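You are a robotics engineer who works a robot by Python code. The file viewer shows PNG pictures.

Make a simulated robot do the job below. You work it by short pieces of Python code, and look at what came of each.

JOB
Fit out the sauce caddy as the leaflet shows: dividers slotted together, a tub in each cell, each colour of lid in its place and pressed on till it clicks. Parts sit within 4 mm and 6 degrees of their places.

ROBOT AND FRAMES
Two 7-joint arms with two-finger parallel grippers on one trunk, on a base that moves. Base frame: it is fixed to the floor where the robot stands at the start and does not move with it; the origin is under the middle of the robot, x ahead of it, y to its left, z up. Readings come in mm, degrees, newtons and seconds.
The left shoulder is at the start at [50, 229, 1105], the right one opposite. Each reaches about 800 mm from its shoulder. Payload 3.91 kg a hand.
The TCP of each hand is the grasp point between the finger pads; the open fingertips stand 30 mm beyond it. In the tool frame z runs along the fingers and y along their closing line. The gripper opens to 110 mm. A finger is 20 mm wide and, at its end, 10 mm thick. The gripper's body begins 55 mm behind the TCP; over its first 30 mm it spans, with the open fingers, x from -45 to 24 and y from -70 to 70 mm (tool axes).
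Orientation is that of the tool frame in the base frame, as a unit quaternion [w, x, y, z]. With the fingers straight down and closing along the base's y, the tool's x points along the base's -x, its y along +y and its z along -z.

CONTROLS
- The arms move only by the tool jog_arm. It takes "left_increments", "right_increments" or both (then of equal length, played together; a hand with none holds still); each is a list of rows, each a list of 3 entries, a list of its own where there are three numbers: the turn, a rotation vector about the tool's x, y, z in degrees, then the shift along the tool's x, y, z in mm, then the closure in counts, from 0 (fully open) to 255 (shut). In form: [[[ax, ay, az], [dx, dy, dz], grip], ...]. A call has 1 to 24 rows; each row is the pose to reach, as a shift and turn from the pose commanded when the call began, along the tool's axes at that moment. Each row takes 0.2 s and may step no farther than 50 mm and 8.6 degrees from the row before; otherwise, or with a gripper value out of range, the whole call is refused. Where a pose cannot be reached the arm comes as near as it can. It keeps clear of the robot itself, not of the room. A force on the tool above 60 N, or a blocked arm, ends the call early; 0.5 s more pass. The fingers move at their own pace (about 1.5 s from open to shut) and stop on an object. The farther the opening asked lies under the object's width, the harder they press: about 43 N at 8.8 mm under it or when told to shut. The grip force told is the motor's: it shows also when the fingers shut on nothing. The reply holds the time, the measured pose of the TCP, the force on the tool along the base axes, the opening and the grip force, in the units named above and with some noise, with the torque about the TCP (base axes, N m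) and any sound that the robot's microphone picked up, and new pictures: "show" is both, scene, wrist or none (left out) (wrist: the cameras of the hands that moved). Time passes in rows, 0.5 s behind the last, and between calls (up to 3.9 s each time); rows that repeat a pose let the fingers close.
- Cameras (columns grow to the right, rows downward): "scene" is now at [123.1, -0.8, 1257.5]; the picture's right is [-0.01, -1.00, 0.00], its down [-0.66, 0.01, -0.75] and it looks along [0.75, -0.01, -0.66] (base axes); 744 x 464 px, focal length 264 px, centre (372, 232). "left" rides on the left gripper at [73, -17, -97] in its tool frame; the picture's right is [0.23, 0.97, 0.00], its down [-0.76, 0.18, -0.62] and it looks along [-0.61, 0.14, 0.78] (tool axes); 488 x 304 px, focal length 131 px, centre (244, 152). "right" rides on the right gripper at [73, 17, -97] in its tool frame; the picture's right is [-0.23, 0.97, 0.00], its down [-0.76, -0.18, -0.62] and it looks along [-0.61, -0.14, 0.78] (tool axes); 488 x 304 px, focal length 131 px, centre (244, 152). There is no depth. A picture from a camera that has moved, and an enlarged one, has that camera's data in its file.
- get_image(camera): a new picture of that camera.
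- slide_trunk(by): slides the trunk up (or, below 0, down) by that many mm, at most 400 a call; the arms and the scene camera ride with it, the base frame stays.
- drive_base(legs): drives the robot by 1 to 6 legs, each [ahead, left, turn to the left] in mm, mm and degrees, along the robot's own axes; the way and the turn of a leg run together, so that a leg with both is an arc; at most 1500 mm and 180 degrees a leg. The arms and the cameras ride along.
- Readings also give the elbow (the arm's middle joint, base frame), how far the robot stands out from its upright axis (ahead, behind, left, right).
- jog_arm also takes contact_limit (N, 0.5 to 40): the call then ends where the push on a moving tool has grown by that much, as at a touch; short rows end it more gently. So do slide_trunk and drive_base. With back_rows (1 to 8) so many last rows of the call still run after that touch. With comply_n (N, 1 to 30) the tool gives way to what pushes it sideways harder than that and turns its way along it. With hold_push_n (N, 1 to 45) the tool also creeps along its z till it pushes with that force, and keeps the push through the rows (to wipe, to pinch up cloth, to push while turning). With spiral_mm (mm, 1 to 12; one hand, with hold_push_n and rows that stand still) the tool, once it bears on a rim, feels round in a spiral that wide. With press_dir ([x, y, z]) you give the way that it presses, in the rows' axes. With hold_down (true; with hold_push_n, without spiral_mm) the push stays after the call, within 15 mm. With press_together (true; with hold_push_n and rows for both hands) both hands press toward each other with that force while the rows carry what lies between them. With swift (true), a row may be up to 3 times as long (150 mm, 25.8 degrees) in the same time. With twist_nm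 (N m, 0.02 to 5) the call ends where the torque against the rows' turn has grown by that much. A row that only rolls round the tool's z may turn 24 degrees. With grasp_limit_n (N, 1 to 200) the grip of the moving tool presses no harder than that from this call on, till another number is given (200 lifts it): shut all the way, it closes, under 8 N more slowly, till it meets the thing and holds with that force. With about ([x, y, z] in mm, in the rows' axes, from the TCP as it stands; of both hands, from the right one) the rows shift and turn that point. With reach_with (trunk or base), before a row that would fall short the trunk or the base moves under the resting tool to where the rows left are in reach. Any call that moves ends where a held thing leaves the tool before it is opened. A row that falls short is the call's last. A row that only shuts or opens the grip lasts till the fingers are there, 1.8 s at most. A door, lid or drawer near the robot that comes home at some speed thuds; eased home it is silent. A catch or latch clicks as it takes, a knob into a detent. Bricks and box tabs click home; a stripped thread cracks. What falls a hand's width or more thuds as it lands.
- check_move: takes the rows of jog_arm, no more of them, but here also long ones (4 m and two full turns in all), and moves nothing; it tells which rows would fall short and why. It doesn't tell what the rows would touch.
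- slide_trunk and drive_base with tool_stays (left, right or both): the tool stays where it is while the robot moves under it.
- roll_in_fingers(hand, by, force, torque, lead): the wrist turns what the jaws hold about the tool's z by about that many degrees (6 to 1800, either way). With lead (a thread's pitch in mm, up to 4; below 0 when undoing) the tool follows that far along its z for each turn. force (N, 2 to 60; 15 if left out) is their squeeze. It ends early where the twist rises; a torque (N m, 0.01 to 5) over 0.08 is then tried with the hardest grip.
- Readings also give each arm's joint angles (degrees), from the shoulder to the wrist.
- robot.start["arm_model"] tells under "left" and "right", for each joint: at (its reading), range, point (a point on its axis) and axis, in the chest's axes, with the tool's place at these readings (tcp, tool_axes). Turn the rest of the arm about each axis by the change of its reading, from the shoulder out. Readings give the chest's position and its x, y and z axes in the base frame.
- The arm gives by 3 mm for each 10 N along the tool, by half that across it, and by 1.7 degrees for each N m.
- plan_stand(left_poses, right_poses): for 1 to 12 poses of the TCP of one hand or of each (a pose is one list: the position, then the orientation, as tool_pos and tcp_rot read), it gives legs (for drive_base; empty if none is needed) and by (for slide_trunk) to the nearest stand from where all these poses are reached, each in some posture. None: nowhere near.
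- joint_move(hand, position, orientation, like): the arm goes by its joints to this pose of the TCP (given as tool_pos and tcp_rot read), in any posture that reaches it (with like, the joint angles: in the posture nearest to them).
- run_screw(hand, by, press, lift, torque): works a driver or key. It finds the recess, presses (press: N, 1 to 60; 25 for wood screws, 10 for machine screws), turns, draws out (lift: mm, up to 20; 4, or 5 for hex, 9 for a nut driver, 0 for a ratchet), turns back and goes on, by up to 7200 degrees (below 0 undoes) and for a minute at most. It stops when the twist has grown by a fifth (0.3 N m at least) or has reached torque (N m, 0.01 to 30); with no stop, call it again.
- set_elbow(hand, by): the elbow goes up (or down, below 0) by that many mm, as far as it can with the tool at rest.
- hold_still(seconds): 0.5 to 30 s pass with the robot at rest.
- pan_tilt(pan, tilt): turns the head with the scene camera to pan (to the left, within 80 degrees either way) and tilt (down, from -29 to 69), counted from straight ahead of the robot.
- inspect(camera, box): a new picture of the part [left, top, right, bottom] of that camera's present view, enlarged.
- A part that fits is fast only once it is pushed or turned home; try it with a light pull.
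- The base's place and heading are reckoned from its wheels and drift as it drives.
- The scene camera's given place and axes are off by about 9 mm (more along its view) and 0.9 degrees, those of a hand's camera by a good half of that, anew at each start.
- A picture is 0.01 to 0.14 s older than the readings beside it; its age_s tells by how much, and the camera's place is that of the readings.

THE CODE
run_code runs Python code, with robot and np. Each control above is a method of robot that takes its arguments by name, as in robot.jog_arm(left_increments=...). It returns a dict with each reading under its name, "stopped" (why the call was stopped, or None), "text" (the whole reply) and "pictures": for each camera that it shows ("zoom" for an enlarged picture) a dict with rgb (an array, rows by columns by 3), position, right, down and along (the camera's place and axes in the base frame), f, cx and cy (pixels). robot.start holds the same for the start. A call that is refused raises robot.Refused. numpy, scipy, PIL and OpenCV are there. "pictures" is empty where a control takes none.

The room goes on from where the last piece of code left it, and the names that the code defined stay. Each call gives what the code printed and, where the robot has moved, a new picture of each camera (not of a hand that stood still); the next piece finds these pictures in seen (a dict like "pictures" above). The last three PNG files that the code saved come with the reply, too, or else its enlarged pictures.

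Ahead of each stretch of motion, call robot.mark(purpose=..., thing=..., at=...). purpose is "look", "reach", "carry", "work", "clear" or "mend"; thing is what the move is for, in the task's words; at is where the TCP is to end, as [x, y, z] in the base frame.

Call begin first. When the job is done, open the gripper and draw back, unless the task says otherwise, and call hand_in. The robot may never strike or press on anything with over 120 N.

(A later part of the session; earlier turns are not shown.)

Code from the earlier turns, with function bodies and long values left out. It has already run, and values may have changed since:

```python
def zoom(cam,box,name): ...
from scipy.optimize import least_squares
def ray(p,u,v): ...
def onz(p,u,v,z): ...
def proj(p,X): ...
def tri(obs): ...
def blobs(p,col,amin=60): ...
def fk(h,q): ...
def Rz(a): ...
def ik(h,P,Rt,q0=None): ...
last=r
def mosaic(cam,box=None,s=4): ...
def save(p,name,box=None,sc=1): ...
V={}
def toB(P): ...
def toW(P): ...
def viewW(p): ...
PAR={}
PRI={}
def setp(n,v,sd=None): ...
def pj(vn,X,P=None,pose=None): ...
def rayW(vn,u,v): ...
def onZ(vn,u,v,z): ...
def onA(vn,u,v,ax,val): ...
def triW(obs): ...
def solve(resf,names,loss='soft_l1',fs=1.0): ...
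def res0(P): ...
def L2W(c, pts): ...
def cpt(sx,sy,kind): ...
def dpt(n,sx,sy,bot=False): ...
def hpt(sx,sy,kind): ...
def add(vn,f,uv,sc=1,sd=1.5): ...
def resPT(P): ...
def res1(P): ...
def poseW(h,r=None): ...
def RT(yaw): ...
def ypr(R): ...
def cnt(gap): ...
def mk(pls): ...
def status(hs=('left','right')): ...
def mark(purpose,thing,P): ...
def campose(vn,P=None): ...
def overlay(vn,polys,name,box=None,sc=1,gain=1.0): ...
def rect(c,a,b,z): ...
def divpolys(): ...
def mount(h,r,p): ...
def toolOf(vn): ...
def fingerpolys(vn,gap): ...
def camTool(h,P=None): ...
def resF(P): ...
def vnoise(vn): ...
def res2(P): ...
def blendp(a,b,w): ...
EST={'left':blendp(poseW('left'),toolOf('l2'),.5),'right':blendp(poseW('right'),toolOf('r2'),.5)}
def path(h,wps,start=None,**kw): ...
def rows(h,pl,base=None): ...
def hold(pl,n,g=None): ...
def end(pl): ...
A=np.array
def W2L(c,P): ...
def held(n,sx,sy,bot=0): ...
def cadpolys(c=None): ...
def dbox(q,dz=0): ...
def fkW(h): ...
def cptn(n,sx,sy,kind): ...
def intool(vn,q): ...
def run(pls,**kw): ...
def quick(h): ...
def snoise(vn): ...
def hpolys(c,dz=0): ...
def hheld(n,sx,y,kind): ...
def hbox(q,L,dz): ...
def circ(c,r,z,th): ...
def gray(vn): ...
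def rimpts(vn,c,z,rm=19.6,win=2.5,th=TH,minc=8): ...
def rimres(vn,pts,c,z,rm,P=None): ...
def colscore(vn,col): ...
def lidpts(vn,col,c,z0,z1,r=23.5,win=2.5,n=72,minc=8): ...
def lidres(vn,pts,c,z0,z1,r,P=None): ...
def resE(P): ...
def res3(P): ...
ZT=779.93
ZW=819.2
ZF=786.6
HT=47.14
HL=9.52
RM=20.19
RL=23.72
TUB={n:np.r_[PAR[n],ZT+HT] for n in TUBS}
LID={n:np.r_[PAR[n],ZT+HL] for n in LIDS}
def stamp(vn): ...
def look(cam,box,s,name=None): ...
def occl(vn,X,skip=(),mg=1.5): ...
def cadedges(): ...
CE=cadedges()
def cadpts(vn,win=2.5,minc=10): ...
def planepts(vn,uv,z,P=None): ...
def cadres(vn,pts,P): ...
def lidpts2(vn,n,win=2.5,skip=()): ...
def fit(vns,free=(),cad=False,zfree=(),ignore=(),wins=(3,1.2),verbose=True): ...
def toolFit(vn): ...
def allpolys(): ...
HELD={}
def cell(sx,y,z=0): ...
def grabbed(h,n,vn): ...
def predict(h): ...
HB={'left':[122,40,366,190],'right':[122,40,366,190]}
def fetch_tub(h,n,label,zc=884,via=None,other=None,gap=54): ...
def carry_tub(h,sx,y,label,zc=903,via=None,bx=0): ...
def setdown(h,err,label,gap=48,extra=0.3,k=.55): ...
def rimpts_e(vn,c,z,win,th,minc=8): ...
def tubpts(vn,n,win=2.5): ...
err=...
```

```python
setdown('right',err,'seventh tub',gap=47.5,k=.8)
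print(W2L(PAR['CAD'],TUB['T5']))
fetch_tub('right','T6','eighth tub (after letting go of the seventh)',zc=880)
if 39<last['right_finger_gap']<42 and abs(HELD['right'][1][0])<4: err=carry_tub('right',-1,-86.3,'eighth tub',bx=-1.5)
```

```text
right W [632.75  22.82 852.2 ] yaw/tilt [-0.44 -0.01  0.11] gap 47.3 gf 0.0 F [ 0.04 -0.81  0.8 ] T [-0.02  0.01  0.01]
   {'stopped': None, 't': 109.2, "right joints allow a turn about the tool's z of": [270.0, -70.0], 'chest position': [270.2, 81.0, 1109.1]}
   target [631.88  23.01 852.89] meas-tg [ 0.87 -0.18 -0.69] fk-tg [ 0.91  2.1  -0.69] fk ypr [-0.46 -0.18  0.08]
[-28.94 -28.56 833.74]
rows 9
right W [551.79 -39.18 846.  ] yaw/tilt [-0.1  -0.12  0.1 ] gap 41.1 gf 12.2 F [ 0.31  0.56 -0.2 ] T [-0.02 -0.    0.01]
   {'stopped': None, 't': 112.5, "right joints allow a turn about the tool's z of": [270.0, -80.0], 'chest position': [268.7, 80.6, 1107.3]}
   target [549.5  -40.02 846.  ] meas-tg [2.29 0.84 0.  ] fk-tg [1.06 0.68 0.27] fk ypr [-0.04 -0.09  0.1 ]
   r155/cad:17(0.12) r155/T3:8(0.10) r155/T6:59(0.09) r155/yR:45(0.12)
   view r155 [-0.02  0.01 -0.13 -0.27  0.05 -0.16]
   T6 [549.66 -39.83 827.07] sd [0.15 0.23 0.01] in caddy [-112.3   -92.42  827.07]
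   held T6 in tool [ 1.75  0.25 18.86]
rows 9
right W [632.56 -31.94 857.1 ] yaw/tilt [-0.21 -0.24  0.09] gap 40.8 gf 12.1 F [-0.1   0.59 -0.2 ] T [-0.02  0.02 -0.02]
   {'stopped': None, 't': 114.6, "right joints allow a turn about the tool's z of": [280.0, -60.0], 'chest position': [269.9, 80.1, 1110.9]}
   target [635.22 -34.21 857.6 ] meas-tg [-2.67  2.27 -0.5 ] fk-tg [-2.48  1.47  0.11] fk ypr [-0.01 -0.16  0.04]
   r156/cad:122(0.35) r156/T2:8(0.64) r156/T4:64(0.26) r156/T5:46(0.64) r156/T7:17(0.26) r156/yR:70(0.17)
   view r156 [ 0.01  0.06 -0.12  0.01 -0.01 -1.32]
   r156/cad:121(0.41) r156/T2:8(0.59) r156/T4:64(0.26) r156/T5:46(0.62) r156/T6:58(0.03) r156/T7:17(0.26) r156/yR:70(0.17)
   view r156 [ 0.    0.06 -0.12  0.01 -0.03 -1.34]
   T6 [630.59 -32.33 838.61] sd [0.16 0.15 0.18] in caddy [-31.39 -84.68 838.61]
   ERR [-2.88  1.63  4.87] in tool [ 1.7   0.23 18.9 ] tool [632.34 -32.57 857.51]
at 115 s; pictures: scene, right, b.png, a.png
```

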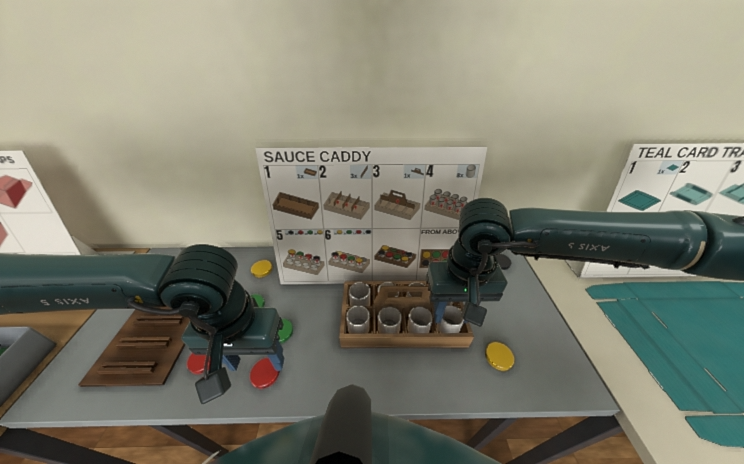

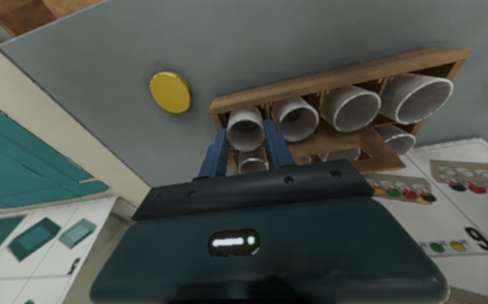

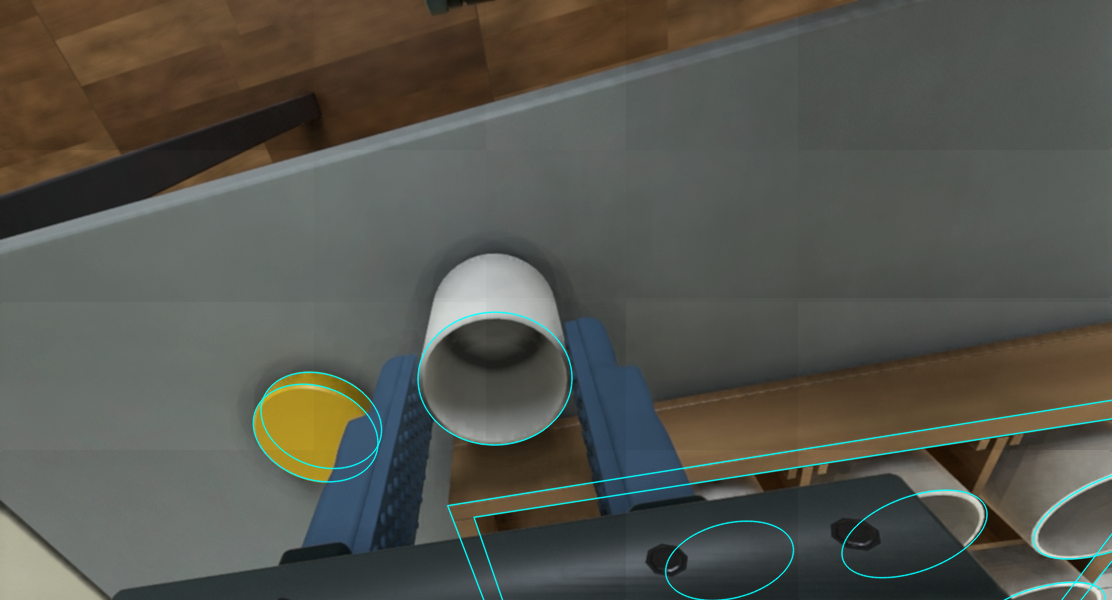

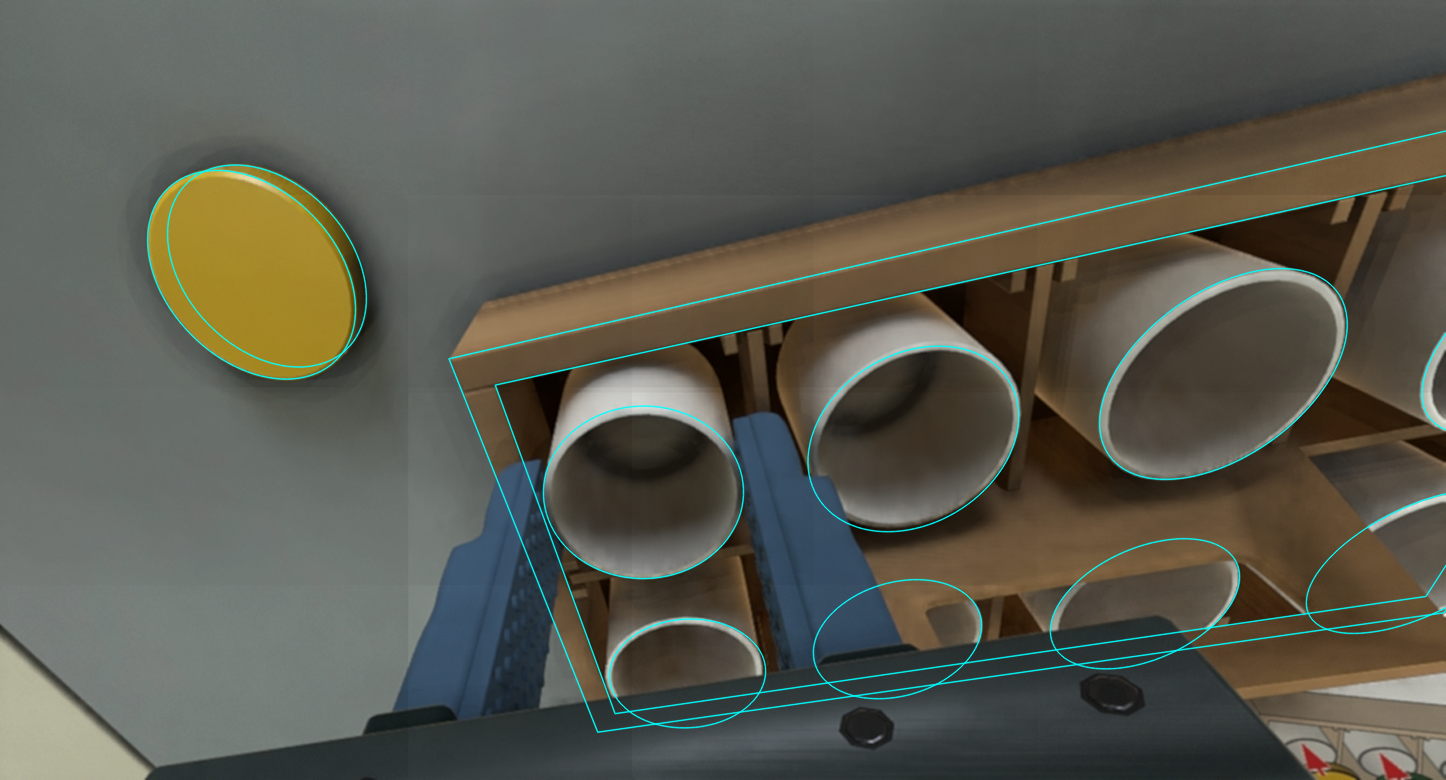

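```python
vs=look('scene',[320,262,520,385],5)
fit(['r156',vs],free=['T5','T6','T7','T8'],zfree={'T6':.3})
err=TUB['T6']-cell(-1,-86.3,ZF+HT);print(err,toolFit('r156')[0],EST['right'][0])
```

```text
r156/cad:120(0.33) r156/T2:8(0.59) r156/T4:64(0.17) r156/T5:50(0.12) r156/T6:59(0.02) r156/T7:19(0.06) r156/yR:70(0.19) s157/cad:250(0.21) s157/T1:30(0.08) s157/T2:72(0.09) s157/T3:72(0.01) s157/T4:65(0.10) s157/T5:44(0.10) s157/T6:13(0.10) s157/T8:14(0.01) s157/yR:69(0.15)
   view r156 [-0.02  0.09 -0.07 -0.21 -0.24 -1.51]
   view s157 [-0.2  -0.04 -0.07  0.09 -1.2   0.87]
   T5 [632.05  24.07 833.74] sd [0.1  0.11 0.01] in caddy [-30.09 -28.28 833.74]
   T6 [630.36 -32.42 838.57] sd [0.18 0.14 0.25] in caddy [-31.61 -84.77 838.57]
   T7 [690.08 -34.26 833.74] sd [0.16 0.28 0.01] in caddy [ 28.11 -86.42 833.74]
   T8 [689.7   21.39 833.74] sd [0.18 0.39 0.01] in caddy [ 27.56 -30.78 833.74]
[-3.11  1.54  4.83] [632.07 -32.66 857.54] [634.29 -33.42 857.42]
at 115 s; pictures: 449_zoom.png, 450_zoom.png, 451_zoom.png
```

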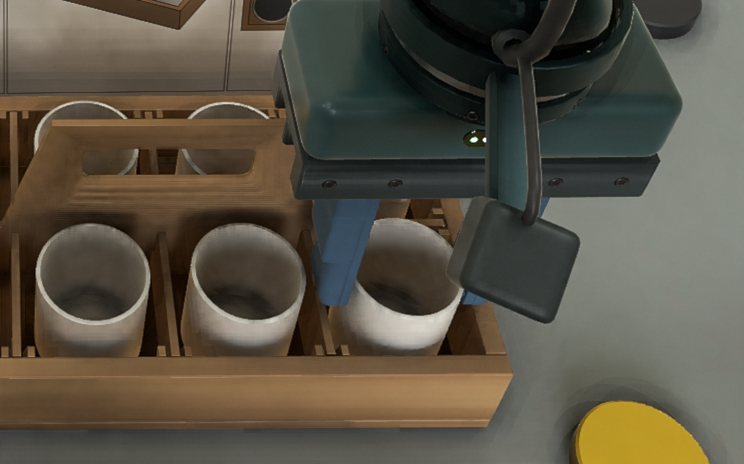

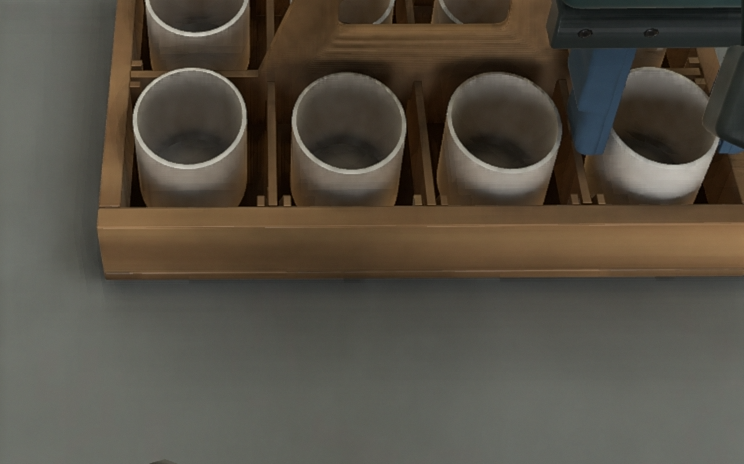

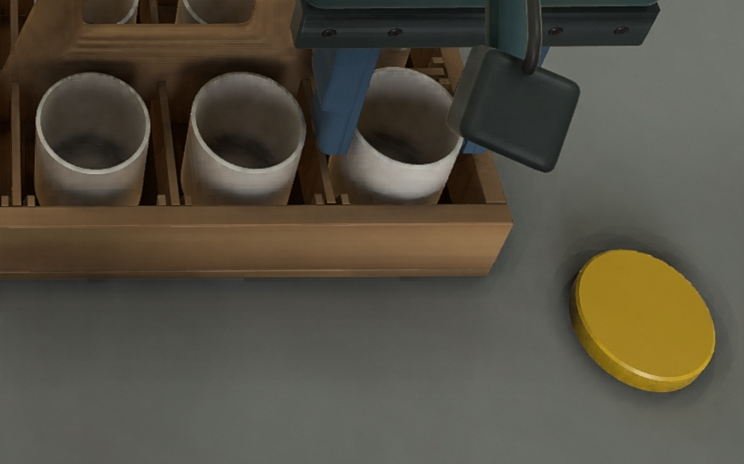

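```python
setdown('right',err,'eighth tub',gap=46.5,k=.72)
print(W2L(PAR['CAD'],TUB['T6']))
print(onZ('s1',1750,48,ZT),onZ('s1',600,62,ZT),onZ('r2',560,677,ZT),onZ('l1',1000,585,ZT))
save(V['r2'],'a.png',[380,560,780,760],3)
```

```text
right W [634.72 -35.01 852.8 ] yaw/tilt [-0.1  -0.24  0.09] gap 47.0 gf 0.1 F [ 0.24 -0.77 -0.3 ] T [ 0.   -0.01  0.  ]
   {'stopped': None, 't': 115.7, "right joints allow a turn about the tool's z of": [280.0, -60.0], 'chest position': [269.8, 80.1, 1110.9]}
   target [636.53 -34.53 852.29] meas-tg [-1.81 -0.48  0.51] fk-tg [-1.22 -0.89  0.51] fk ypr [-0.11 -0.2   0.04]
[-28.9  -87.2  833.74]
[ 882.64 -227.13  779.93] [877.12 539.95 779.93] [ 888.91 -218.98  779.93] [881.08 459.48 779.93]
at 116 s; pictures: scene, right, a.png
```

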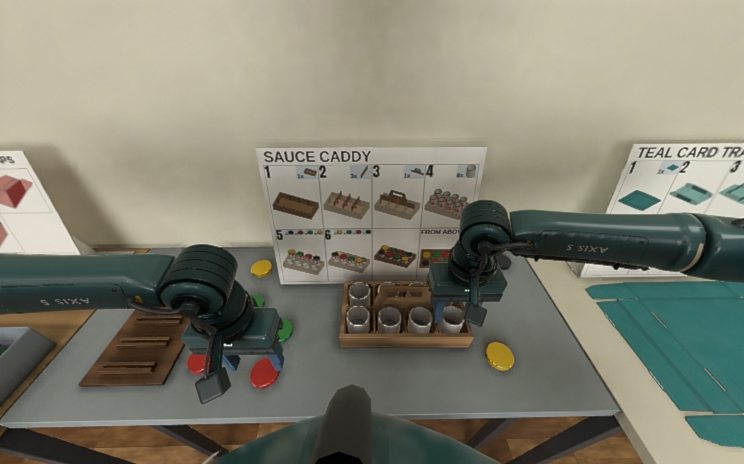

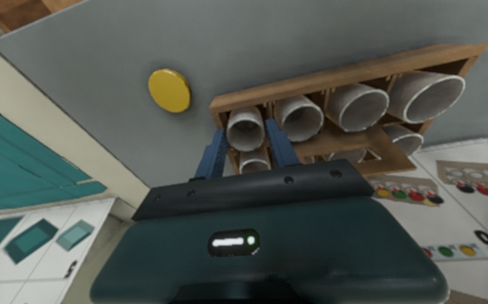

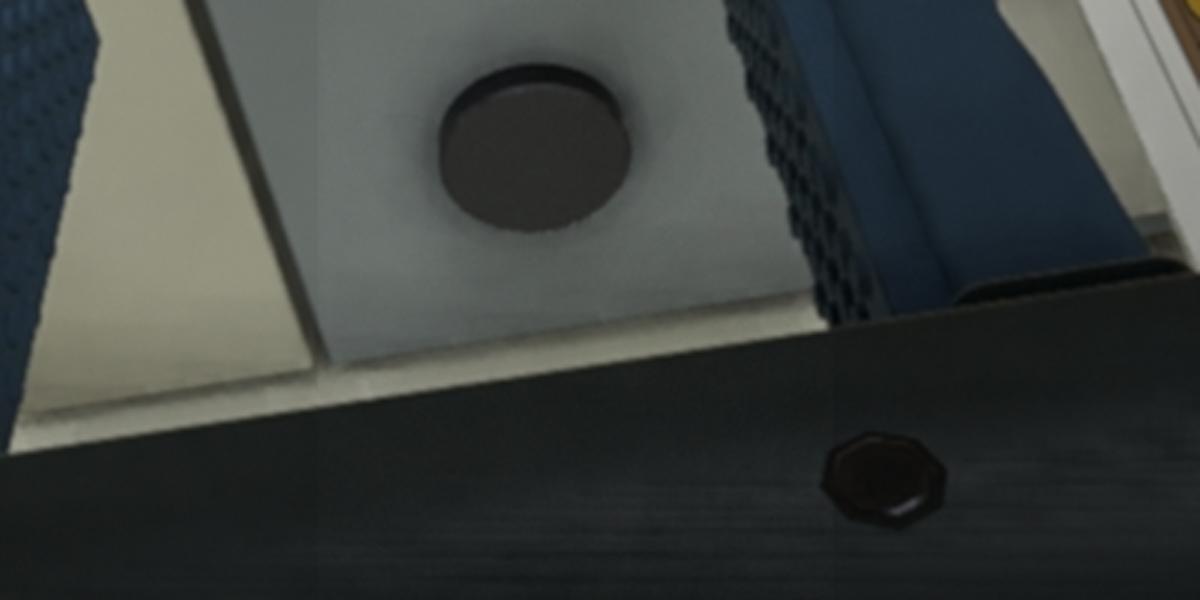

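```python
h='right';p0,Rc=EST[h]
tg=np.r_[LID['kR'][:2],823.5]
pl=path(h,[(p0+[0,0,30],Rc,24),(A([700,-200,880]),RT(0),40),(tg+[0,0,36],RT(0),34),(tg,RT(0),13)],blend=[12,40,16],grip=cnt(58),gat=.25,ease=1.3)
print(len(pl),robot.check_move(**mk({h:pl}))['text'])
mark('reach','black lid (after letting go of the eighth tub)',tg-[0,0,10])
run({h:pl})
vn=look(h,[183,60,305,180],4);vs=look('scene',[320,245,540,385],5)
fit([vn,vs],free=list(TUB),cad=True);P,R=toolFit(vn);print('tool',P,'lid in tool',R.T@(LID['kR']-P))
overlay(vn,allpolys(),'a.png',None,1.5,1.2);overlay(vs,allpolys(),'b.png',None,1.3,1.1)
for n in TUB: print(n,W2L(PAR['CAD'],TUB[n]))
```

```text
13 every row is in reach
right W [ 813.84 -210.07  823.8 ] yaw/tilt [ 0.02  0.01 -0.11] gap 58.0 gf 0.0 F [-0.48  0.42  0.6 ] T [ 0.05 -0.05  0.  ]
   {'stopped': None, 't': 118.7, "right joints allow a turn about the tool's z of": [330.0, -10.0], 'chest position': [269.9, 80.0, 1110.8]}
   target [ 813.28 -209.58  823.5 ] meas-tg [ 0.56 -0.49  0.3 ] fk-tg [ 1.35 -0.3   2.49] fk ypr [-0.05  0.08 -0.13]
   r158/kR:72(0.08) s159/cad:358(0.14) s159/T1:30(0.01) s159/T2:72(0.01) s159/T3:72(0.02) s159/T4:72(0.10) s159/T5:69(0.12) s159/T6:72(0.09) s159/T7:72(0.01) s159/T8:19(0.01) s159/yR:69(0.09) s159/kR:58(0.12)
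   view r158 [-0.03  0.01  0.    0.28  0.47 -0.48]
   view s159 [-0.02  0.05 -0.05 -0.32  0.12  0.86]
   T1 [691.25  79.87 833.74] sd [0.28 0.22 0.01] in caddy [ 28.61  28.02 833.74]
   T2 [691.08 138.35 833.74] sd [0.31 0.18 0.01] in caddy [ 28.28  86.5  833.74]
   T3 [635.21 139.73 833.74] sd [0.29 0.18 0.01] in caddy [-27.6   87.72 833.74]
   T4 [632.52  81.08 833.74] sd [0.25 0.19 0.01] in caddy [-30.13  29.07 833.74]
   T5 [632.14  23.89 833.74] sd [0.21 0.18 0.01] in caddy [-30.34 -28.12 833.74]
   T6 [632.82 -35.17 833.74] sd [0.17 0.16 0.01] in caddy [-29.5  -87.18 833.74]
   T7 [689.74 -34.59 833.74] sd [0.17 0.17 0.01] in caddy [ 27.42 -86.44 833.74]
   T8 [690.03  21.05 833.74] sd [0.23 0.32 0.01] in caddy [ 27.56 -30.8  833.74]
   CAD [662.56  51.93  -0.16] [0.21 0.13 0.06]
tool [ 813.98 -209.66  825.53] lid in tool [ 0.76  0.15 36.08]
T1 [ 28.61  28.02 833.74]
T2 [ 28.28  86.5  833.74]
T3 [-27.6   87.72 833.74]
T4 [-30.13  29.07 833.74]
T5 [-30.34 -28.12 833.74]
T6 [-29.5  -87.18 833.74]
T7 [ 27.42 -86.44 833.74]
T8 [ 27.56 -30.8  833.74]
at 119 s; pictures: scene, right, a.png, b.png
```

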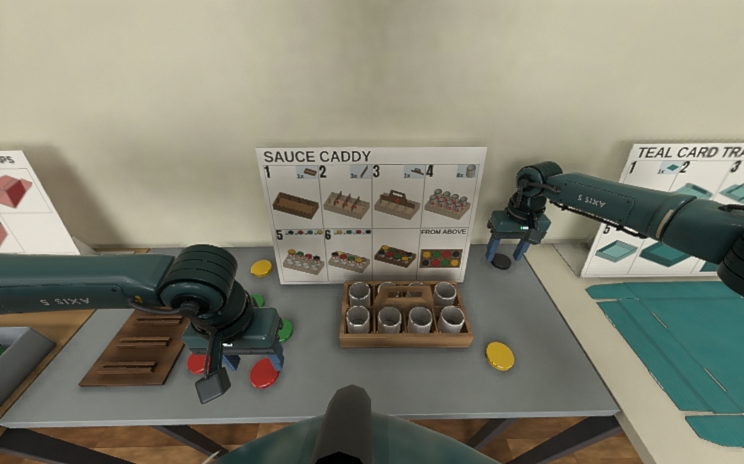

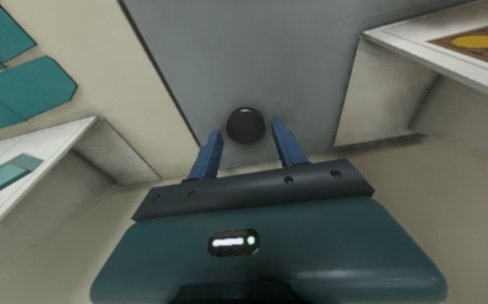

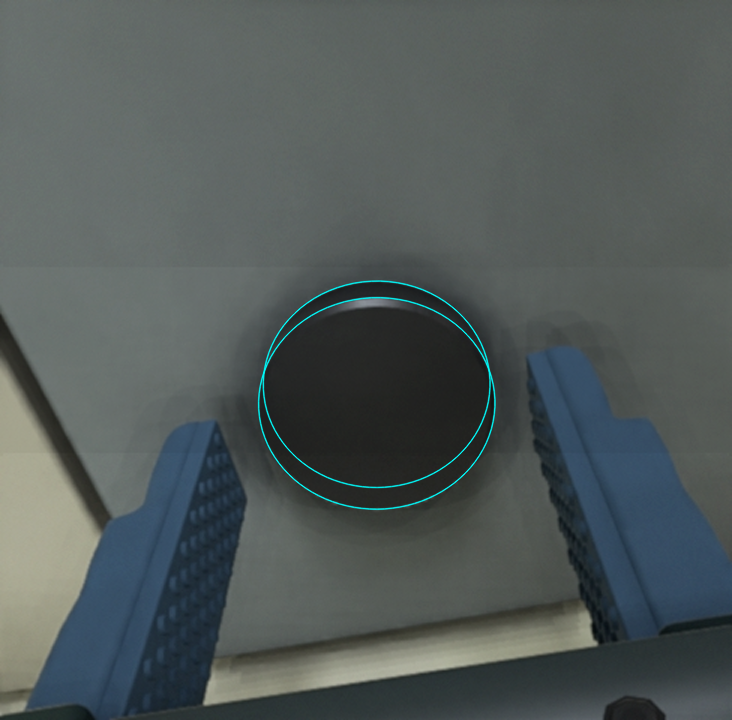

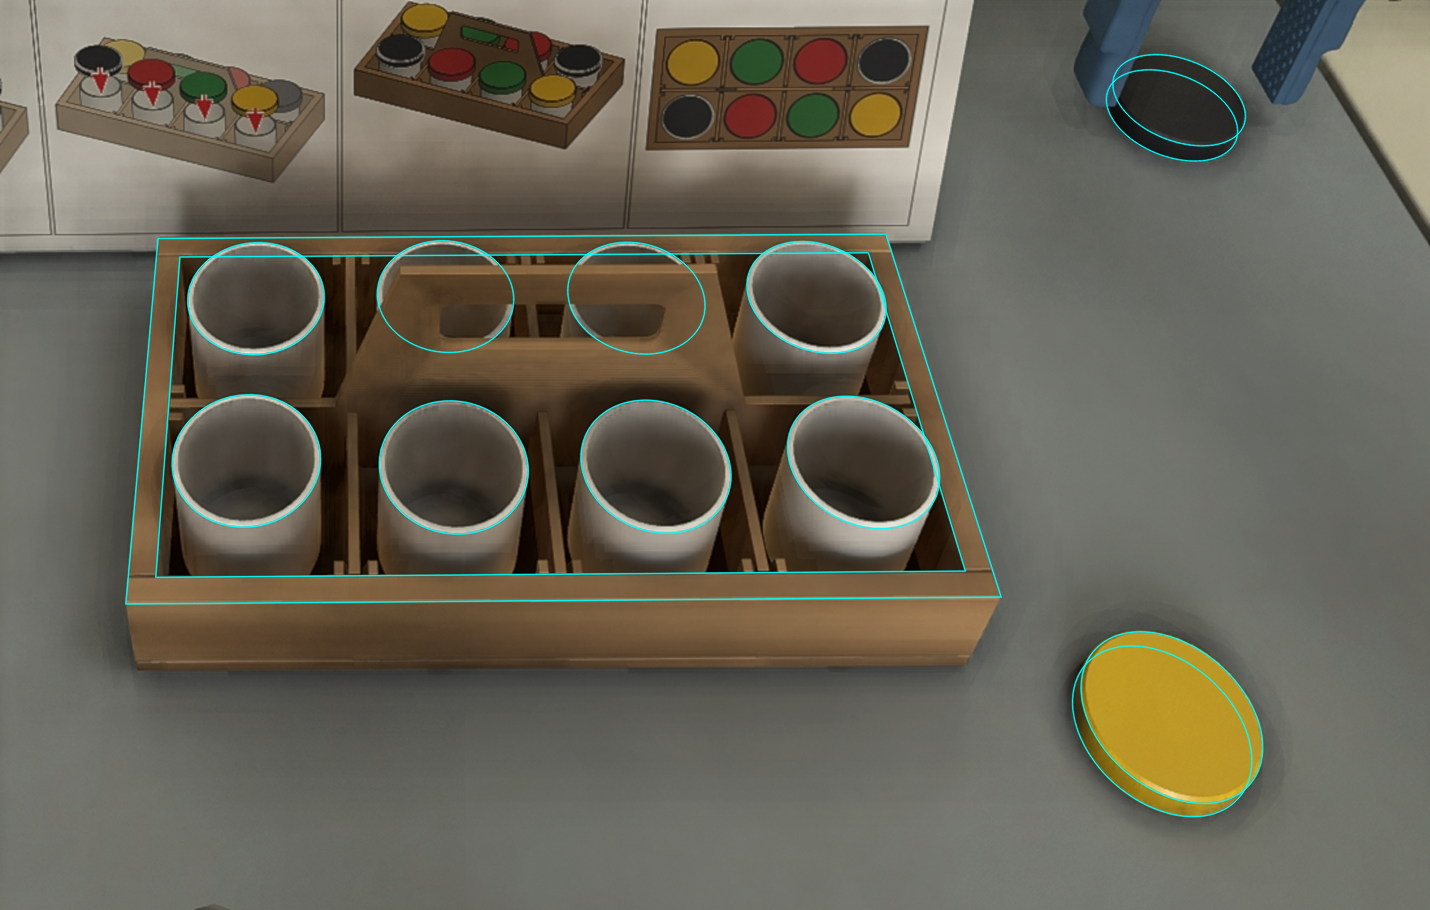

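```python
def grip_lid(h,n,vn,depth,label,force=15):
    P,R=toolFit(vn);d=LID[n]+[0,0,30-depth]-P;p0,Rc=EST[h];tg=p0+d*[.7,.7,1]
    mark('reach',label,tg)
    pl=hold(hold(path(h,[(tg,Rc,7)],ease=.8),1),1,cnt(38))
    run({h:pl},grasp_limit_n=force)
    v2=look(h,[183,60,305,180],4);fit([v2],free=[n],wins=(3.5,1.2));grabbed(h,n,v2)
    overlay(v2,allpolys(),'a.png',None,1.5,1.3);return v2
v2=grip_lid('right','kR',vn,6.2,'black lid')
```

```text
right W [ 812.13 -208.44  812.4 ] yaw/tilt [ 0.02  0.13 -0.22] gap 46.9 gf 12.9 F [-0.39 -0.07 -0.1 ] T [-0.   -0.03 -0.03]
   {'stopped': None, 't': 120.8, "right joints allow a turn about the tool's z of": [330.0, -10.0], 'chest position': [269.8, 80.1, 1110.8]}
   target [ 812.99 -209.69  811.33] meas-tg [-0.86  1.25  1.07] fk-tg [0.35 1.67 1.13] fk ypr [-0.03  0.11 -0.07]
   r160/kR:54(0.08)
   view r160 [-0.02 -0.    0.   -0.03  0.35 -0.48]
   kR [ 815.45 -208.33  789.45] sd [0.66 0.65 0.01] in caddy [ 153.62 -259.83  789.45]
   held kR in tool [-0.43  0.24 23.11]
at 121 s; pictures: scene, right, a.png
```

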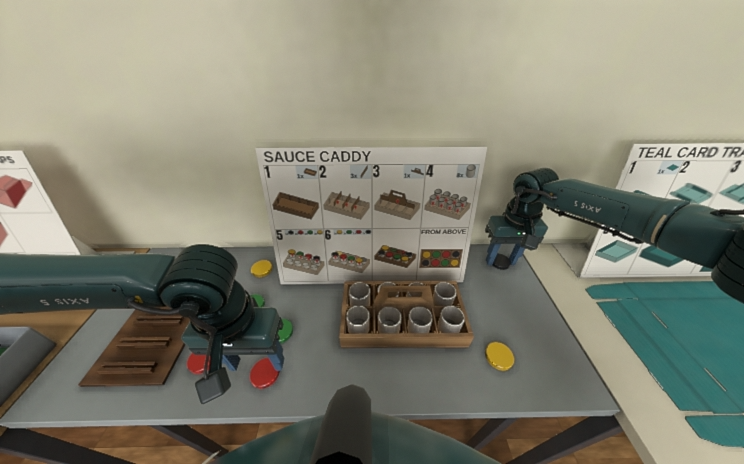

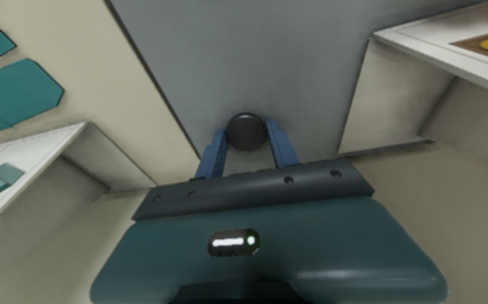

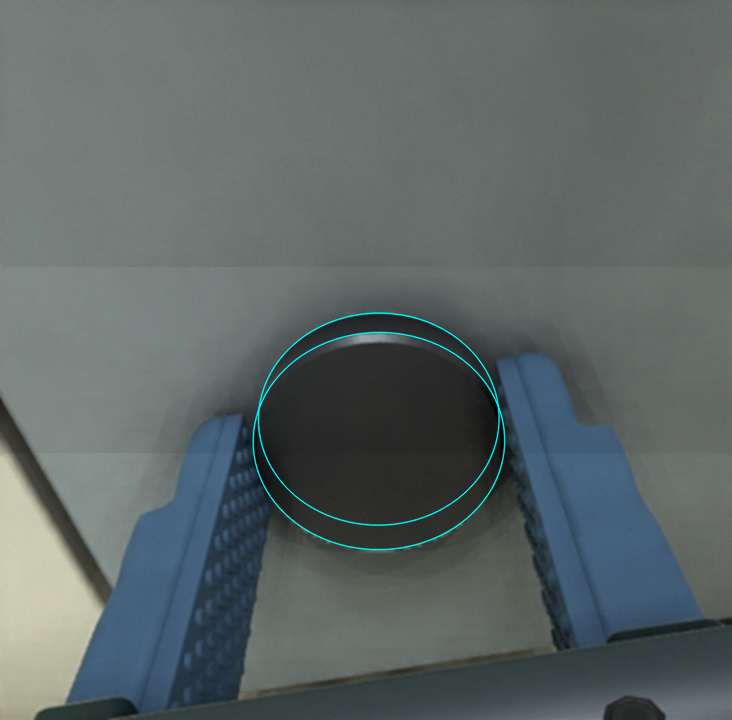

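```python
def lid_check(h,t,box=None,sbox=[335,262,475,345],extra=()):
    n,o=HELD[h];predict(h)
    vn=look(h,box or ([122,30,366,180] if h=='left' else [150,30,400,180]),4);vs=look('scene',sbox,6)
    fit([vn,vs],ignore=[n,t],verbose=False);P,R=toolFit(vn);LID[n]=P+R@o
    fit([vn,vs,*extra],free=[n],zfree={n:.6},ignore=[t],wins=(2,1.0));P,R=toolFit(vn)
    err=LID[n]-TUB[t]-[0,0,HL];print('   ERR (z = skirt over rim)',err,'in tool',R.T@(LID[n]-P),'tool',P,ypr(R))
    overlay(vn,allpolys(),'a.png',None,1.4,1.3);overlay(vs,allpolys(),'b.png',None,1.5,1.2)
    return err,vn,vs
def carry_lid(h,t,yaw,label,vias=(),zc=892,hov=4,bx=0):
    n,o=HELD[h];p0,Rc=EST[h];Rt=RT(yaw)
    tg=TUB[t]+[0,0,HL+hov]-Rt@o;top=tg.copy();top[2]=zc;top[0]+=bx
    wps=[(p0+[0,0,35],Rc,22)]+[(A(v[:3],float),RT(v[3]),40) for v in vias]+[(top,Rt,34),(tg,Rt,9)]
    pl=path(h,wps,blend=[14]+[35]*len(vias)+[12],ease=1.6)
    print('rows',len(pl));mark('carry',label,tg-[0,0,10])
    run({h:hold(pl,1)})
carry_lid('right','T7',-45,'black lid',vias=[(700,-195,885,-15)])
err,vn,vs=lid_check('right','T7')
```

```text
rows 13
right W [686.24 -35.78 871.2 ] yaw/tilt [-44.77  -0.11   0.03] gap 46.9 gf 12.3 F [ 0.12 -0.08 -0.6 ] T [-0.01  0.01  0.03]
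   {'stopped': None, 't': 123.9, "right joints allow a turn about the tool's z of": [240.0, -100.0], 'chest position': [269.6, 79.6, 1108.0]}
   target [689.27 -34.45 870.37] meas-tg [-3.03 -1.33  0.83] fk-tg [-1.54 -1.83 -0.4 ] fk ypr [-44.79  -0.09   0.09]
   r161/cad:90(0.48) r161/T1:22(0.10) r161/T5:37(0.28) r161/T6:66(0.28) r161/T8:48(0.12) r161/yR:49(0.14) r161/kR:52(0.07) s162/cad:309(0.12) s162/T1:30(0.03) s162/T2:72(0.01) s162/T3:72(0.00) s162/T4:68(0.09) s162/T5:58(0.07) s162/T6:52(0.05) s162/T8:19(0.15) s162/kR:47(0.14)
   view r161 [ 0.02  0.04 -0.03 -0.57 -0.05 -0.61]
   view s162 [-0.1   0.03 -0.    0.05 -0.62  0.83]
   kR [687.44 -36.2  847.23] sd [0.2  0.15 0.29] in caddy [ 25.13 -88.06 847.23]
   ERR (z = skirt over rim) [-2.3  -1.61  3.97] in tool [-0.61  0.32 23.  ] tool [686.85 -36.07 870.23] [-44.76  -0.15   0.19]
at 124 s; pictures: scene, right, a.png, b.png
```

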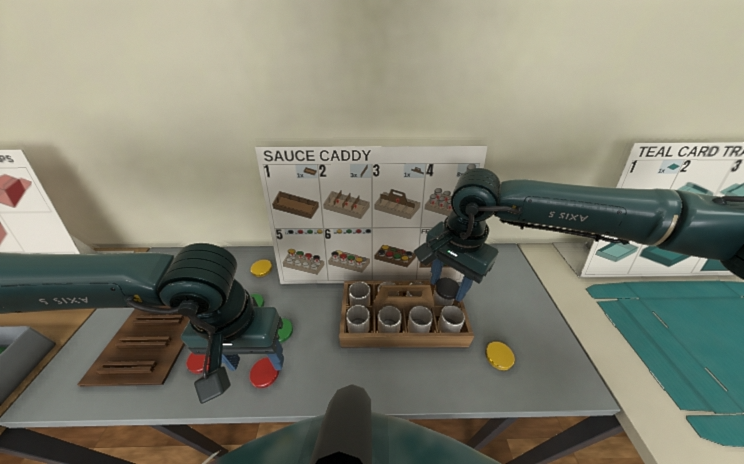

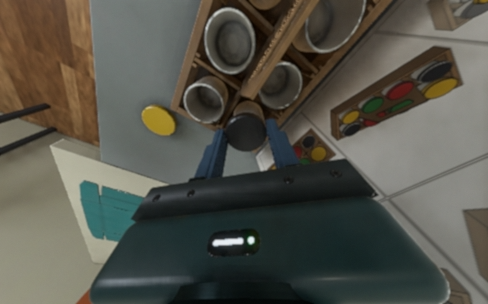

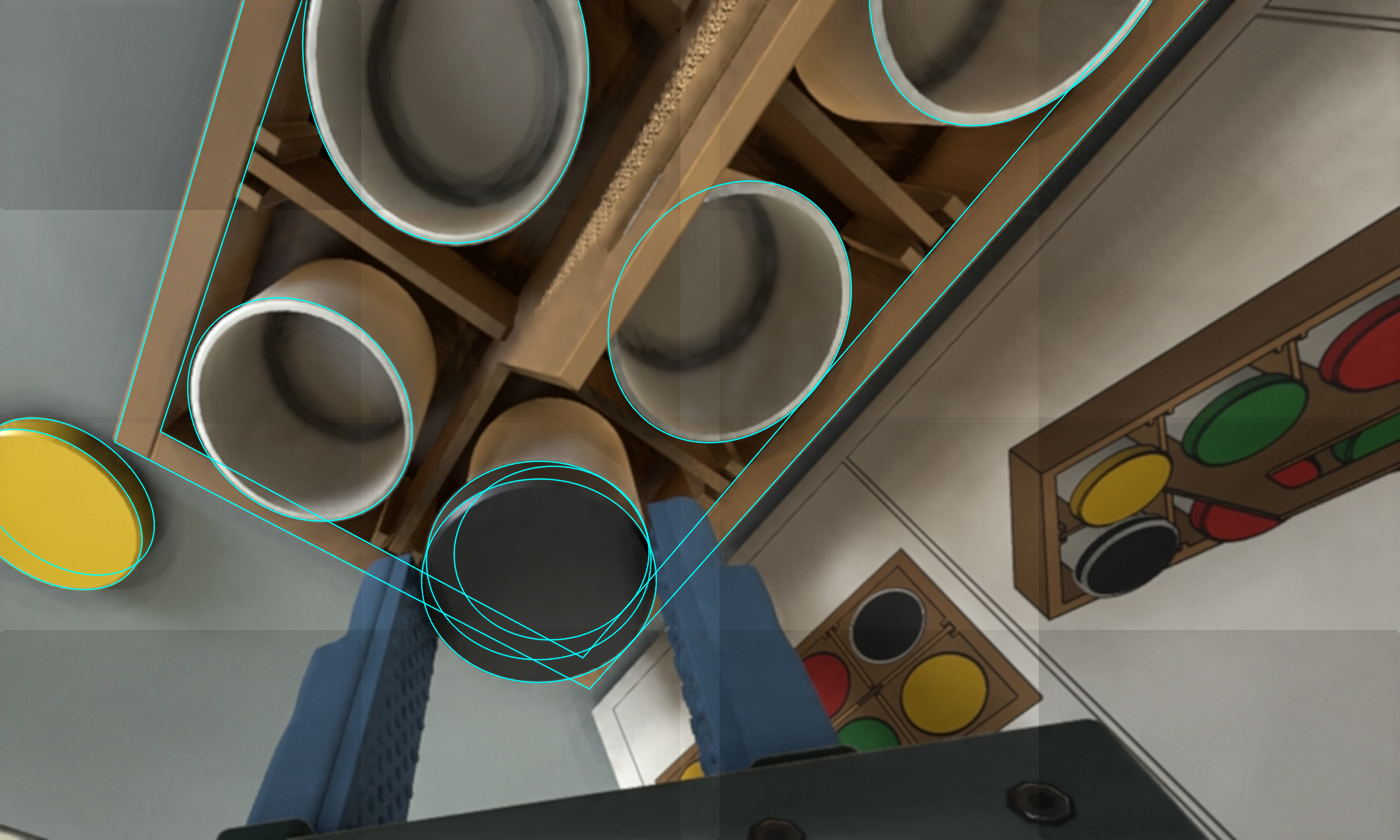

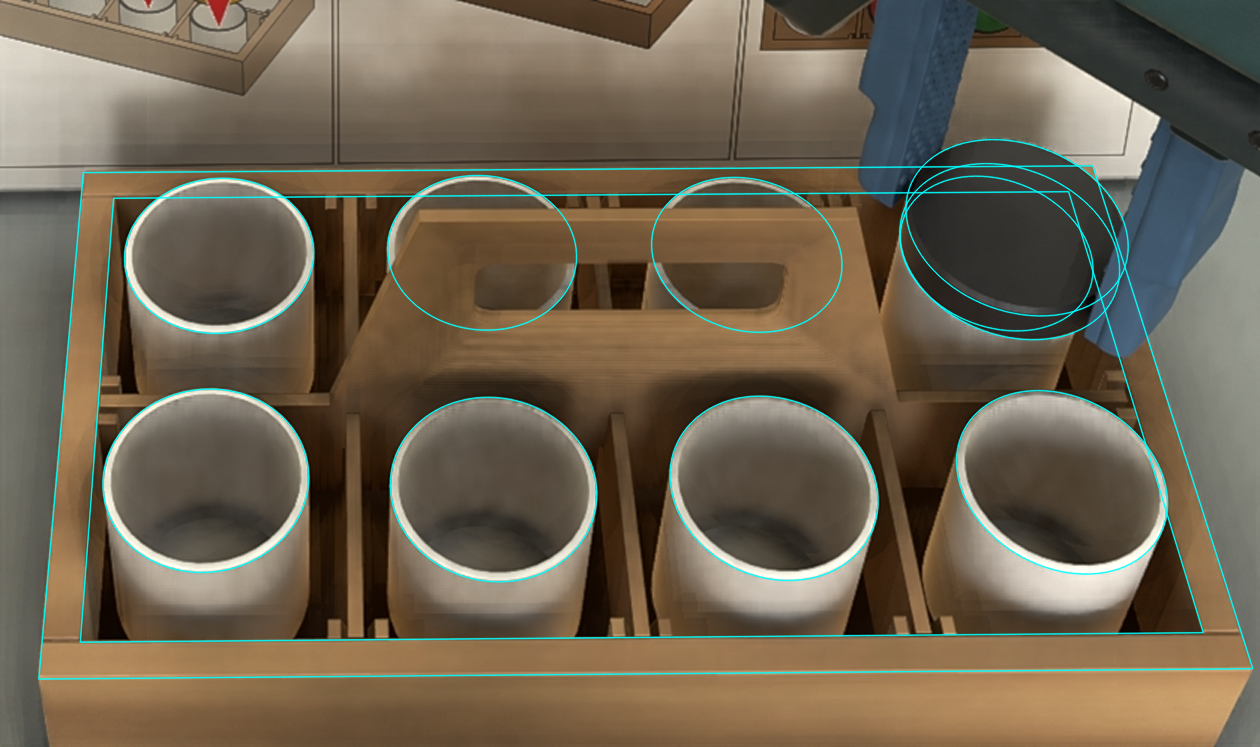

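```python
bak=({k:v.copy() for k,v in TUB.items()},{k:v.copy() for k,v in LID.items()},PAR['CAD'].copy())
fit([vn,vs],free=['T1','T5','T6','T8','kR'],zfree={k:2 for k in['T1','T5','T6','T8','kR']},cad=True,ignore=['T7'],wins=(1.5,1.0))
overlay(vn,allpolys(),'a.png',[50,50,650,520],2.2,1.3)
```

```text
r161/cad:93(0.15) r161/T1:22(0.11) r161/T5:33(0.09) r161/T6:66(0.05) r161/T8:48(0.10) r161/yR:48(0.11) r161/kR:52(0.05) s162/cad:309(0.18) s162/T1:29(0.09) s162/T2:72(0.02) s162/T3:72(0.08) s162/T4:62(0.11) s162/T5:59(0.07) s162/T6:54(0.07) s162/T8:19(0.02) s162/kR:47(0.11)
   view r161 [-0.02 -0.05 -0.1  -0.22 -0.43  0.02]
   view s162 [-0.18  0.03  0.15  0.42 -1.31  0.81]
   T1 [691.41  79.7  833.1 ] sd [0.42 0.14 0.56] in caddy [ 28.8  27.8 833.1]
   T5 [632.57  23.61 832.38] sd [0.19 0.13 0.33] in caddy [-29.77 -28.56 832.38]
   T6 [633.23 -35.75 832.09] sd [0.15 0.14 0.25] in caddy [-28.84 -87.92 832.09]
   T8 [690.22  20.96 832.7 ] sd [0.32 0.15 0.45] in caddy [ 27.89 -30.95 832.7 ]
   kR [687.51 -36.37 846.49] sd [0.23 0.18 0.33] in caddy [ 25.44 -88.29 846.49]
   CAD [662.47  52.04  -0.27] [0.09 0.08 0.05]
at 124 s; pictures: a.png
```

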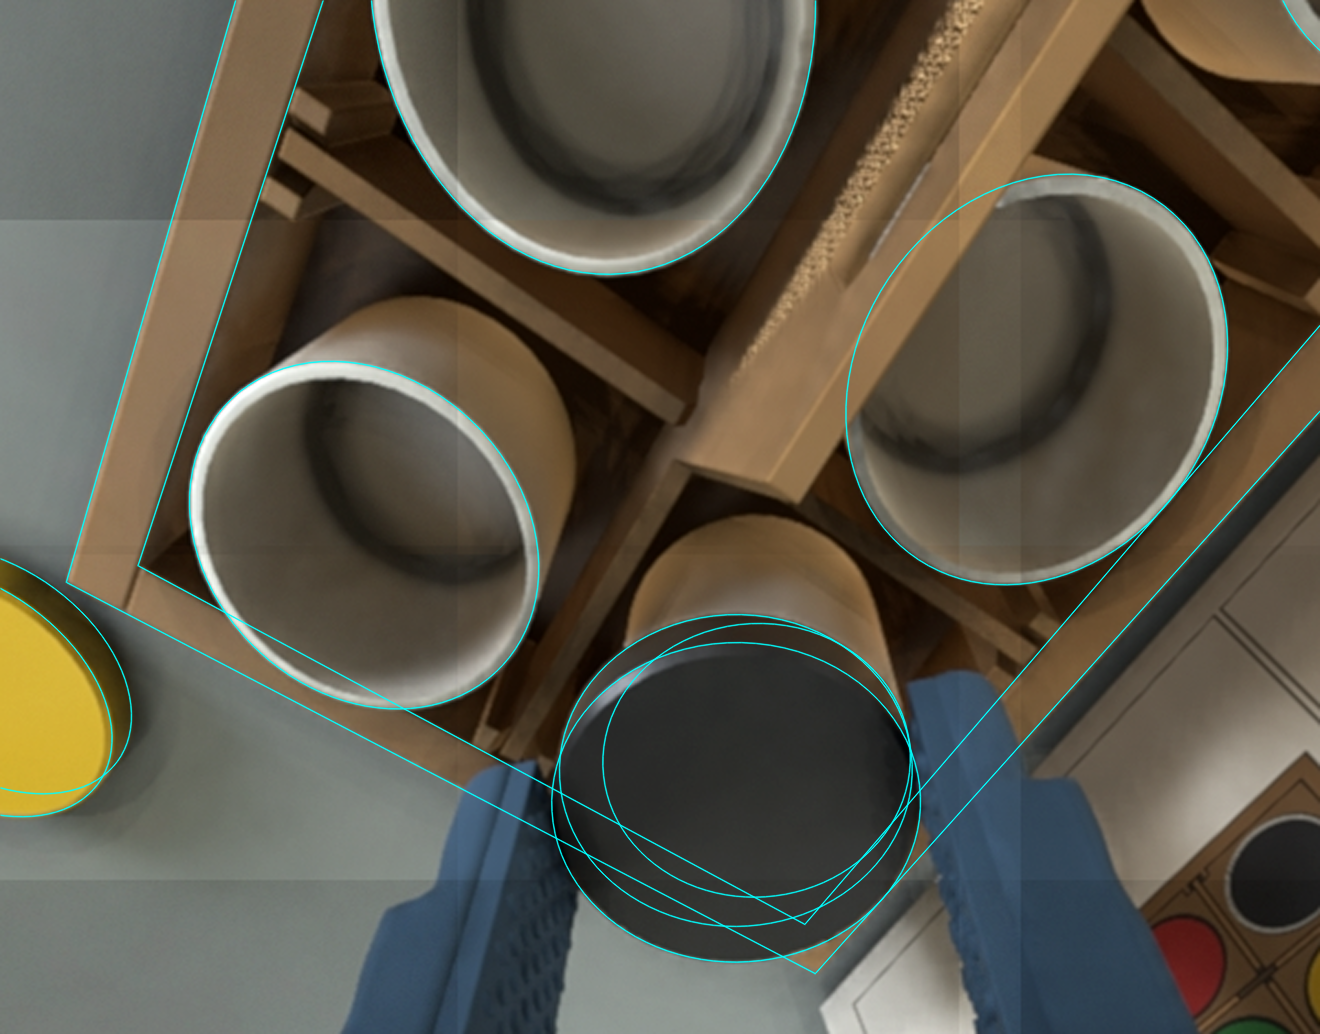

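```python
TUB.update({k:v.copy() for k,v in bak[0].items()});PAR['CAD']=bak[2].copy()
order=['T1','T2','T3','T4','T8','T7','T5','T6']
VW={'l143':1,'l145':2,'l147':3,'s149':4,'r150':4,'r152':5,'r154':6,'r156':7,'s157':7,'s159':8,'r161':8,'s162':8}
obs=[]
for v,k in VW.items():
    obs.append(('c',v,None,cadpts(v,1.3)))
    for n in order[:k]:
        if n=='T7' and v in('r161','s162'): continue
        obs.append(('t',v,n,tubpts(v,n,1.8)))
    for n in LID:
        if n!='kR': obs.append(('l',v,n,lidpts2(v,n,1.5)))
obs=[o for o in obs if len(o[3])>=10]
setp('ZR',833.5);setp('dzw',0,.5)
for n in order: setp('o_'+n,TUB[n][:2]);PRI.pop('o_'+n,None)
setp('CAD',PAR['CAD'],[2,2,1])
def parts(P):
    r=[]
    for k,v,n,pts in obs:
        if k=='c':
            i=pts[:,0].astype(int);r.append(((W2L(P['CAD'],planepts(v,pts[:,1:],ZW+P['dzw'][0],P))-CE[0][i])*CE[1][i]).sum(1))
        elif k=='t': r.append(rimres(v,pts,P['o_'+n],P['ZR'][0],RM,P))
        else: c=LID[n];r.append(lidres(v,pts,c,c[2]-HL,c[2],RL,P))
    return r
rs,sd=solve(lambda P:np.concatenate(parts(P))*2,['v_'+v for v in VW]+['o_'+n for n in order]+['CAD','ZR','dzw'],loss='cauchy',fs=.5)
print(' '.join('%s/%s:%d(%.2f)'%(o[1],o[2] or 'cad',len(o[3]),np.median(np.abs(r))) for o,r in zip(obs,parts(PAR))))
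for n in ['CAD','ZR','dzw']+['v_'+v for v in VW]: print(n,PAR[n],sd[n])
for n in order: print(n,PAR['o_'+n],W2L(PAR['CAD'],np.r_[PAR['o_'+n],0])[:2],PAR['o_'+n]-TUB[n][:2])
```

```text
code11:48: RuntimeWarning: invalid value encountered in sqrt
  try: sd=np.sqrt(np.diag(np.linalg.pinv(s.jac.T@s.jac)))
l143/cad:76(0.07) l143/T1:26(0.08) l143/gB:23(0.05) l143/yL:26(0.08) l145/cad:106(0.09) l145/T2:21(0.11) l145/gA:49(0.09) l145/gB:66(0.09) l147/cad:139(0.13) l147/T3:46(0.11) l147/gB:17(0.09) s149/cad:329(0.10) s149/T1:30(0.06) s149/T2:72(0.05) s149/T3:72(0.05) s149/T4:72(0.07) s149/yR:70(0.10) r150/cad:101(0.37) r150/T1:19(0.09) r150/T2:52(0.08) r150/T3:27(0.16) r150/T4:44(0.04) r152/cad:96(0.17) r152/T1:25(0.21) r152/T4:29(0.08) r152/T8:22(0.08) r152/yR:24(0.07) r154/cad:188(0.28) r154/T2:23(0.44) r154/T3:64(0.08) r154/T4:57(0.08) r154/yR:46(0.17) r156/cad:121(0.43) r156/T4:64(0.12) r156/T5:50(0.09) r156/yR:69(0.14) s157/cad:250(0.23) s157/T1:30(0.07) s157/T2:72(0.04) s157/T3:72(0.05) s157/T4:72(0.08) s157/T8:14(0.12) s157/T5:47(0.10) s157/yR:70(0.16) s159/cad:329(0.14) s159/T1:30(0.05) s159/T2:72(0.05) s159/T3:72(0.04) s159/T4:72(0.08) s159/T8:19(0.08) s159/T5:72(0.08) s159/T6:72(0.06) s159/yR:70(0.11) r161/cad:90(0.19) r161/T1:21(0.07) r161/T8:49(0.12) r161/T5:40(0.12) r161/T6:66(0.08) r161/yR:48(0.10) s162/cad:306(0.16) s162/T1:30(0.03) s162/T2:72(0.03) s162/T3:72(0.05) s162/T4:72(0.06) s162/T8:19(0.03) s162/T5:66(0.11) s162/T6:56(0.07)
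CAD [662.39  52.08  -0.25] [0.08 0.07 0.03]
ZR [832.94] [0.13]
dzw [0.17] [0.1]
v_l143 [ 0.01  0.02  0.09 -0.2  -0.34 -0.03] [0.05 0.05 0.03 0.19 0.18 0.24]
v_l145 [ 0.07  0.06 -0.05  0.18  0.47  0.71] [0.06 0.05 0.04 0.19 0.2  0.24]
v_l147 [-0.03  0.07 -0.04  0.35  0.46  0.15] [0.07 0.05 0.04 0.29 0.23 0.41]
v_s149 [-0.23  0.02 -0.03 -0.08 -1.82  1.21] [0.06 0.06 0.03 0.57 0.53 0.24]
v_r150 [ 0.08  0.02  0.03 -0.16 -0.76  0.66] [0.07 0.05 0.05 0.2  0.19 0.15]
v_r152 [ 0.05 -0.01 -0.05 -0.24  0.65 -0.99] [0.07 0.06 0.04 0.21 0.2  0.18]
v_r154 [-0.    0.1   0.07 -0.17  0.43  0.06] [0.07 0.05 0.03 0.21 0.19 0.13]
v_r156 [-0.01  0.05 -0.01 -0.47 -0.2  -0.88] [0.07 0.05 0.04 0.21 0.2  0.15]
v_s157 [-0.21  0.   -0.    0.06 -1.49  1.16] [0.06 0.06 0.03 0.57 0.55 0.26]
v_s159 [-0.23  0.02 -0.01 -0.1  -1.73  1.23] [0.05 0.05 0.03 0.54 0.49 0.23]
v_r161 [ 0.   -0.04 -0.07 -0.19 -0.24 -0.38] [0.07 0.06 0.05 0.21 0.2  0.17]
v_s162 [-0.22  0.04 -0.01 -0.19 -1.67  1.11] [0.06 0.06 0.04 0.59 0.54 0.23]
T1 [691.67  79.97] [29.16 28.02] [0.42 0.1 ]
T2 [691.62 138.52] [28.86 86.56] [0.54 0.17]
T3 [635.74 139.96] [-27.02  87.76] [0.53 0.23]
T4 [633.01  81.15] [-29.51  28.95] [0.49 0.07]
T8 [690.36  21.14] [ 28.1  -30.82] [0.33 0.09]
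T7 [ 2.06e+12 -3.84e+12] [ 2.07e+12 -3.83e+12] [ 2.06e+12 -3.84e+12]
T5 [632.61  23.82] [-29.66 -28.39] [ 0.47 -0.08]
T6 [633.26 -35.35] [-28.75 -87.56] [ 0.45 -0.18]
at 124 s; pictures: none, as the robot has not moved
```

```python
ZR=832.9;ZF=ZR-HT;ZW=819.3
CE[0][:,2]=ZW
for n in order:
    TUB[n]=np.r_[PAR['o_'+n] if n!='T7' else TUB[n][:2]+[.4,-.1],ZR]
sv=LID.pop('kR')
pts=tubpts('s159','T7',1.5);s=least_squares(lambda x:rimres('s159',pts,x,ZR,RM),TUB['T7'][:2],loss='cauchy',f_scale=.2);print(len(pts),s.x)
p2=tubpts('r156','T7',1.5);print(len(p2),np.median(rimres('r156',p2,s.x,ZR,RM)))
TUB['T7']=np.r_[s.x,ZR];LID['kR']=sv
fit([vn,vs],free=['kR'],zfree={'kR':1},ignore=['T7'],wins=(1.5,1.0));P,R=toolFit(vn)
err=LID['kR']-TUB['T7']-[0,0,HL];print(err,R.T@(LID['kR']-P),P,EST['right'][0])
```

```text
72 [690.18 -34.7 ]
20 -0.4742969429012742
   r161/cad:92(0.14) r161/T1:22(0.04) r161/T5:32(0.10) r161/T6:66(0.11) r161/T8:50(0.03) r161/yR:49(0.09) r161/kR:51(0.04) s162/cad:310(0.11) s162/T1:30(0.01) s162/T2:72(0.01) s162/T3:72(0.00) s162/T4:68(0.09) s162/T5:57(0.08) s162/T6:52(0.08) s162/T8:19(0.02) s162/kR:47(0.13)
   view r161 [-0.01 -0.03 -0.07 -0.18 -0.26 -0.37]
   view s162 [-0.22  0.04  0.01 -0.13 -1.66  1.11]
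   kR [687.58 -36.16 846.89] sd [0.2  0.16 0.3 ] in caddy [ 25.57 -88.13 846.89]
[-2.59 -1.46  4.47] [-0.6   0.27 23.06] [687.05 -35.98 869.95] [688.21 -34.92 870.66]
at 124 s; pictures: none, as the robot has not moved
```

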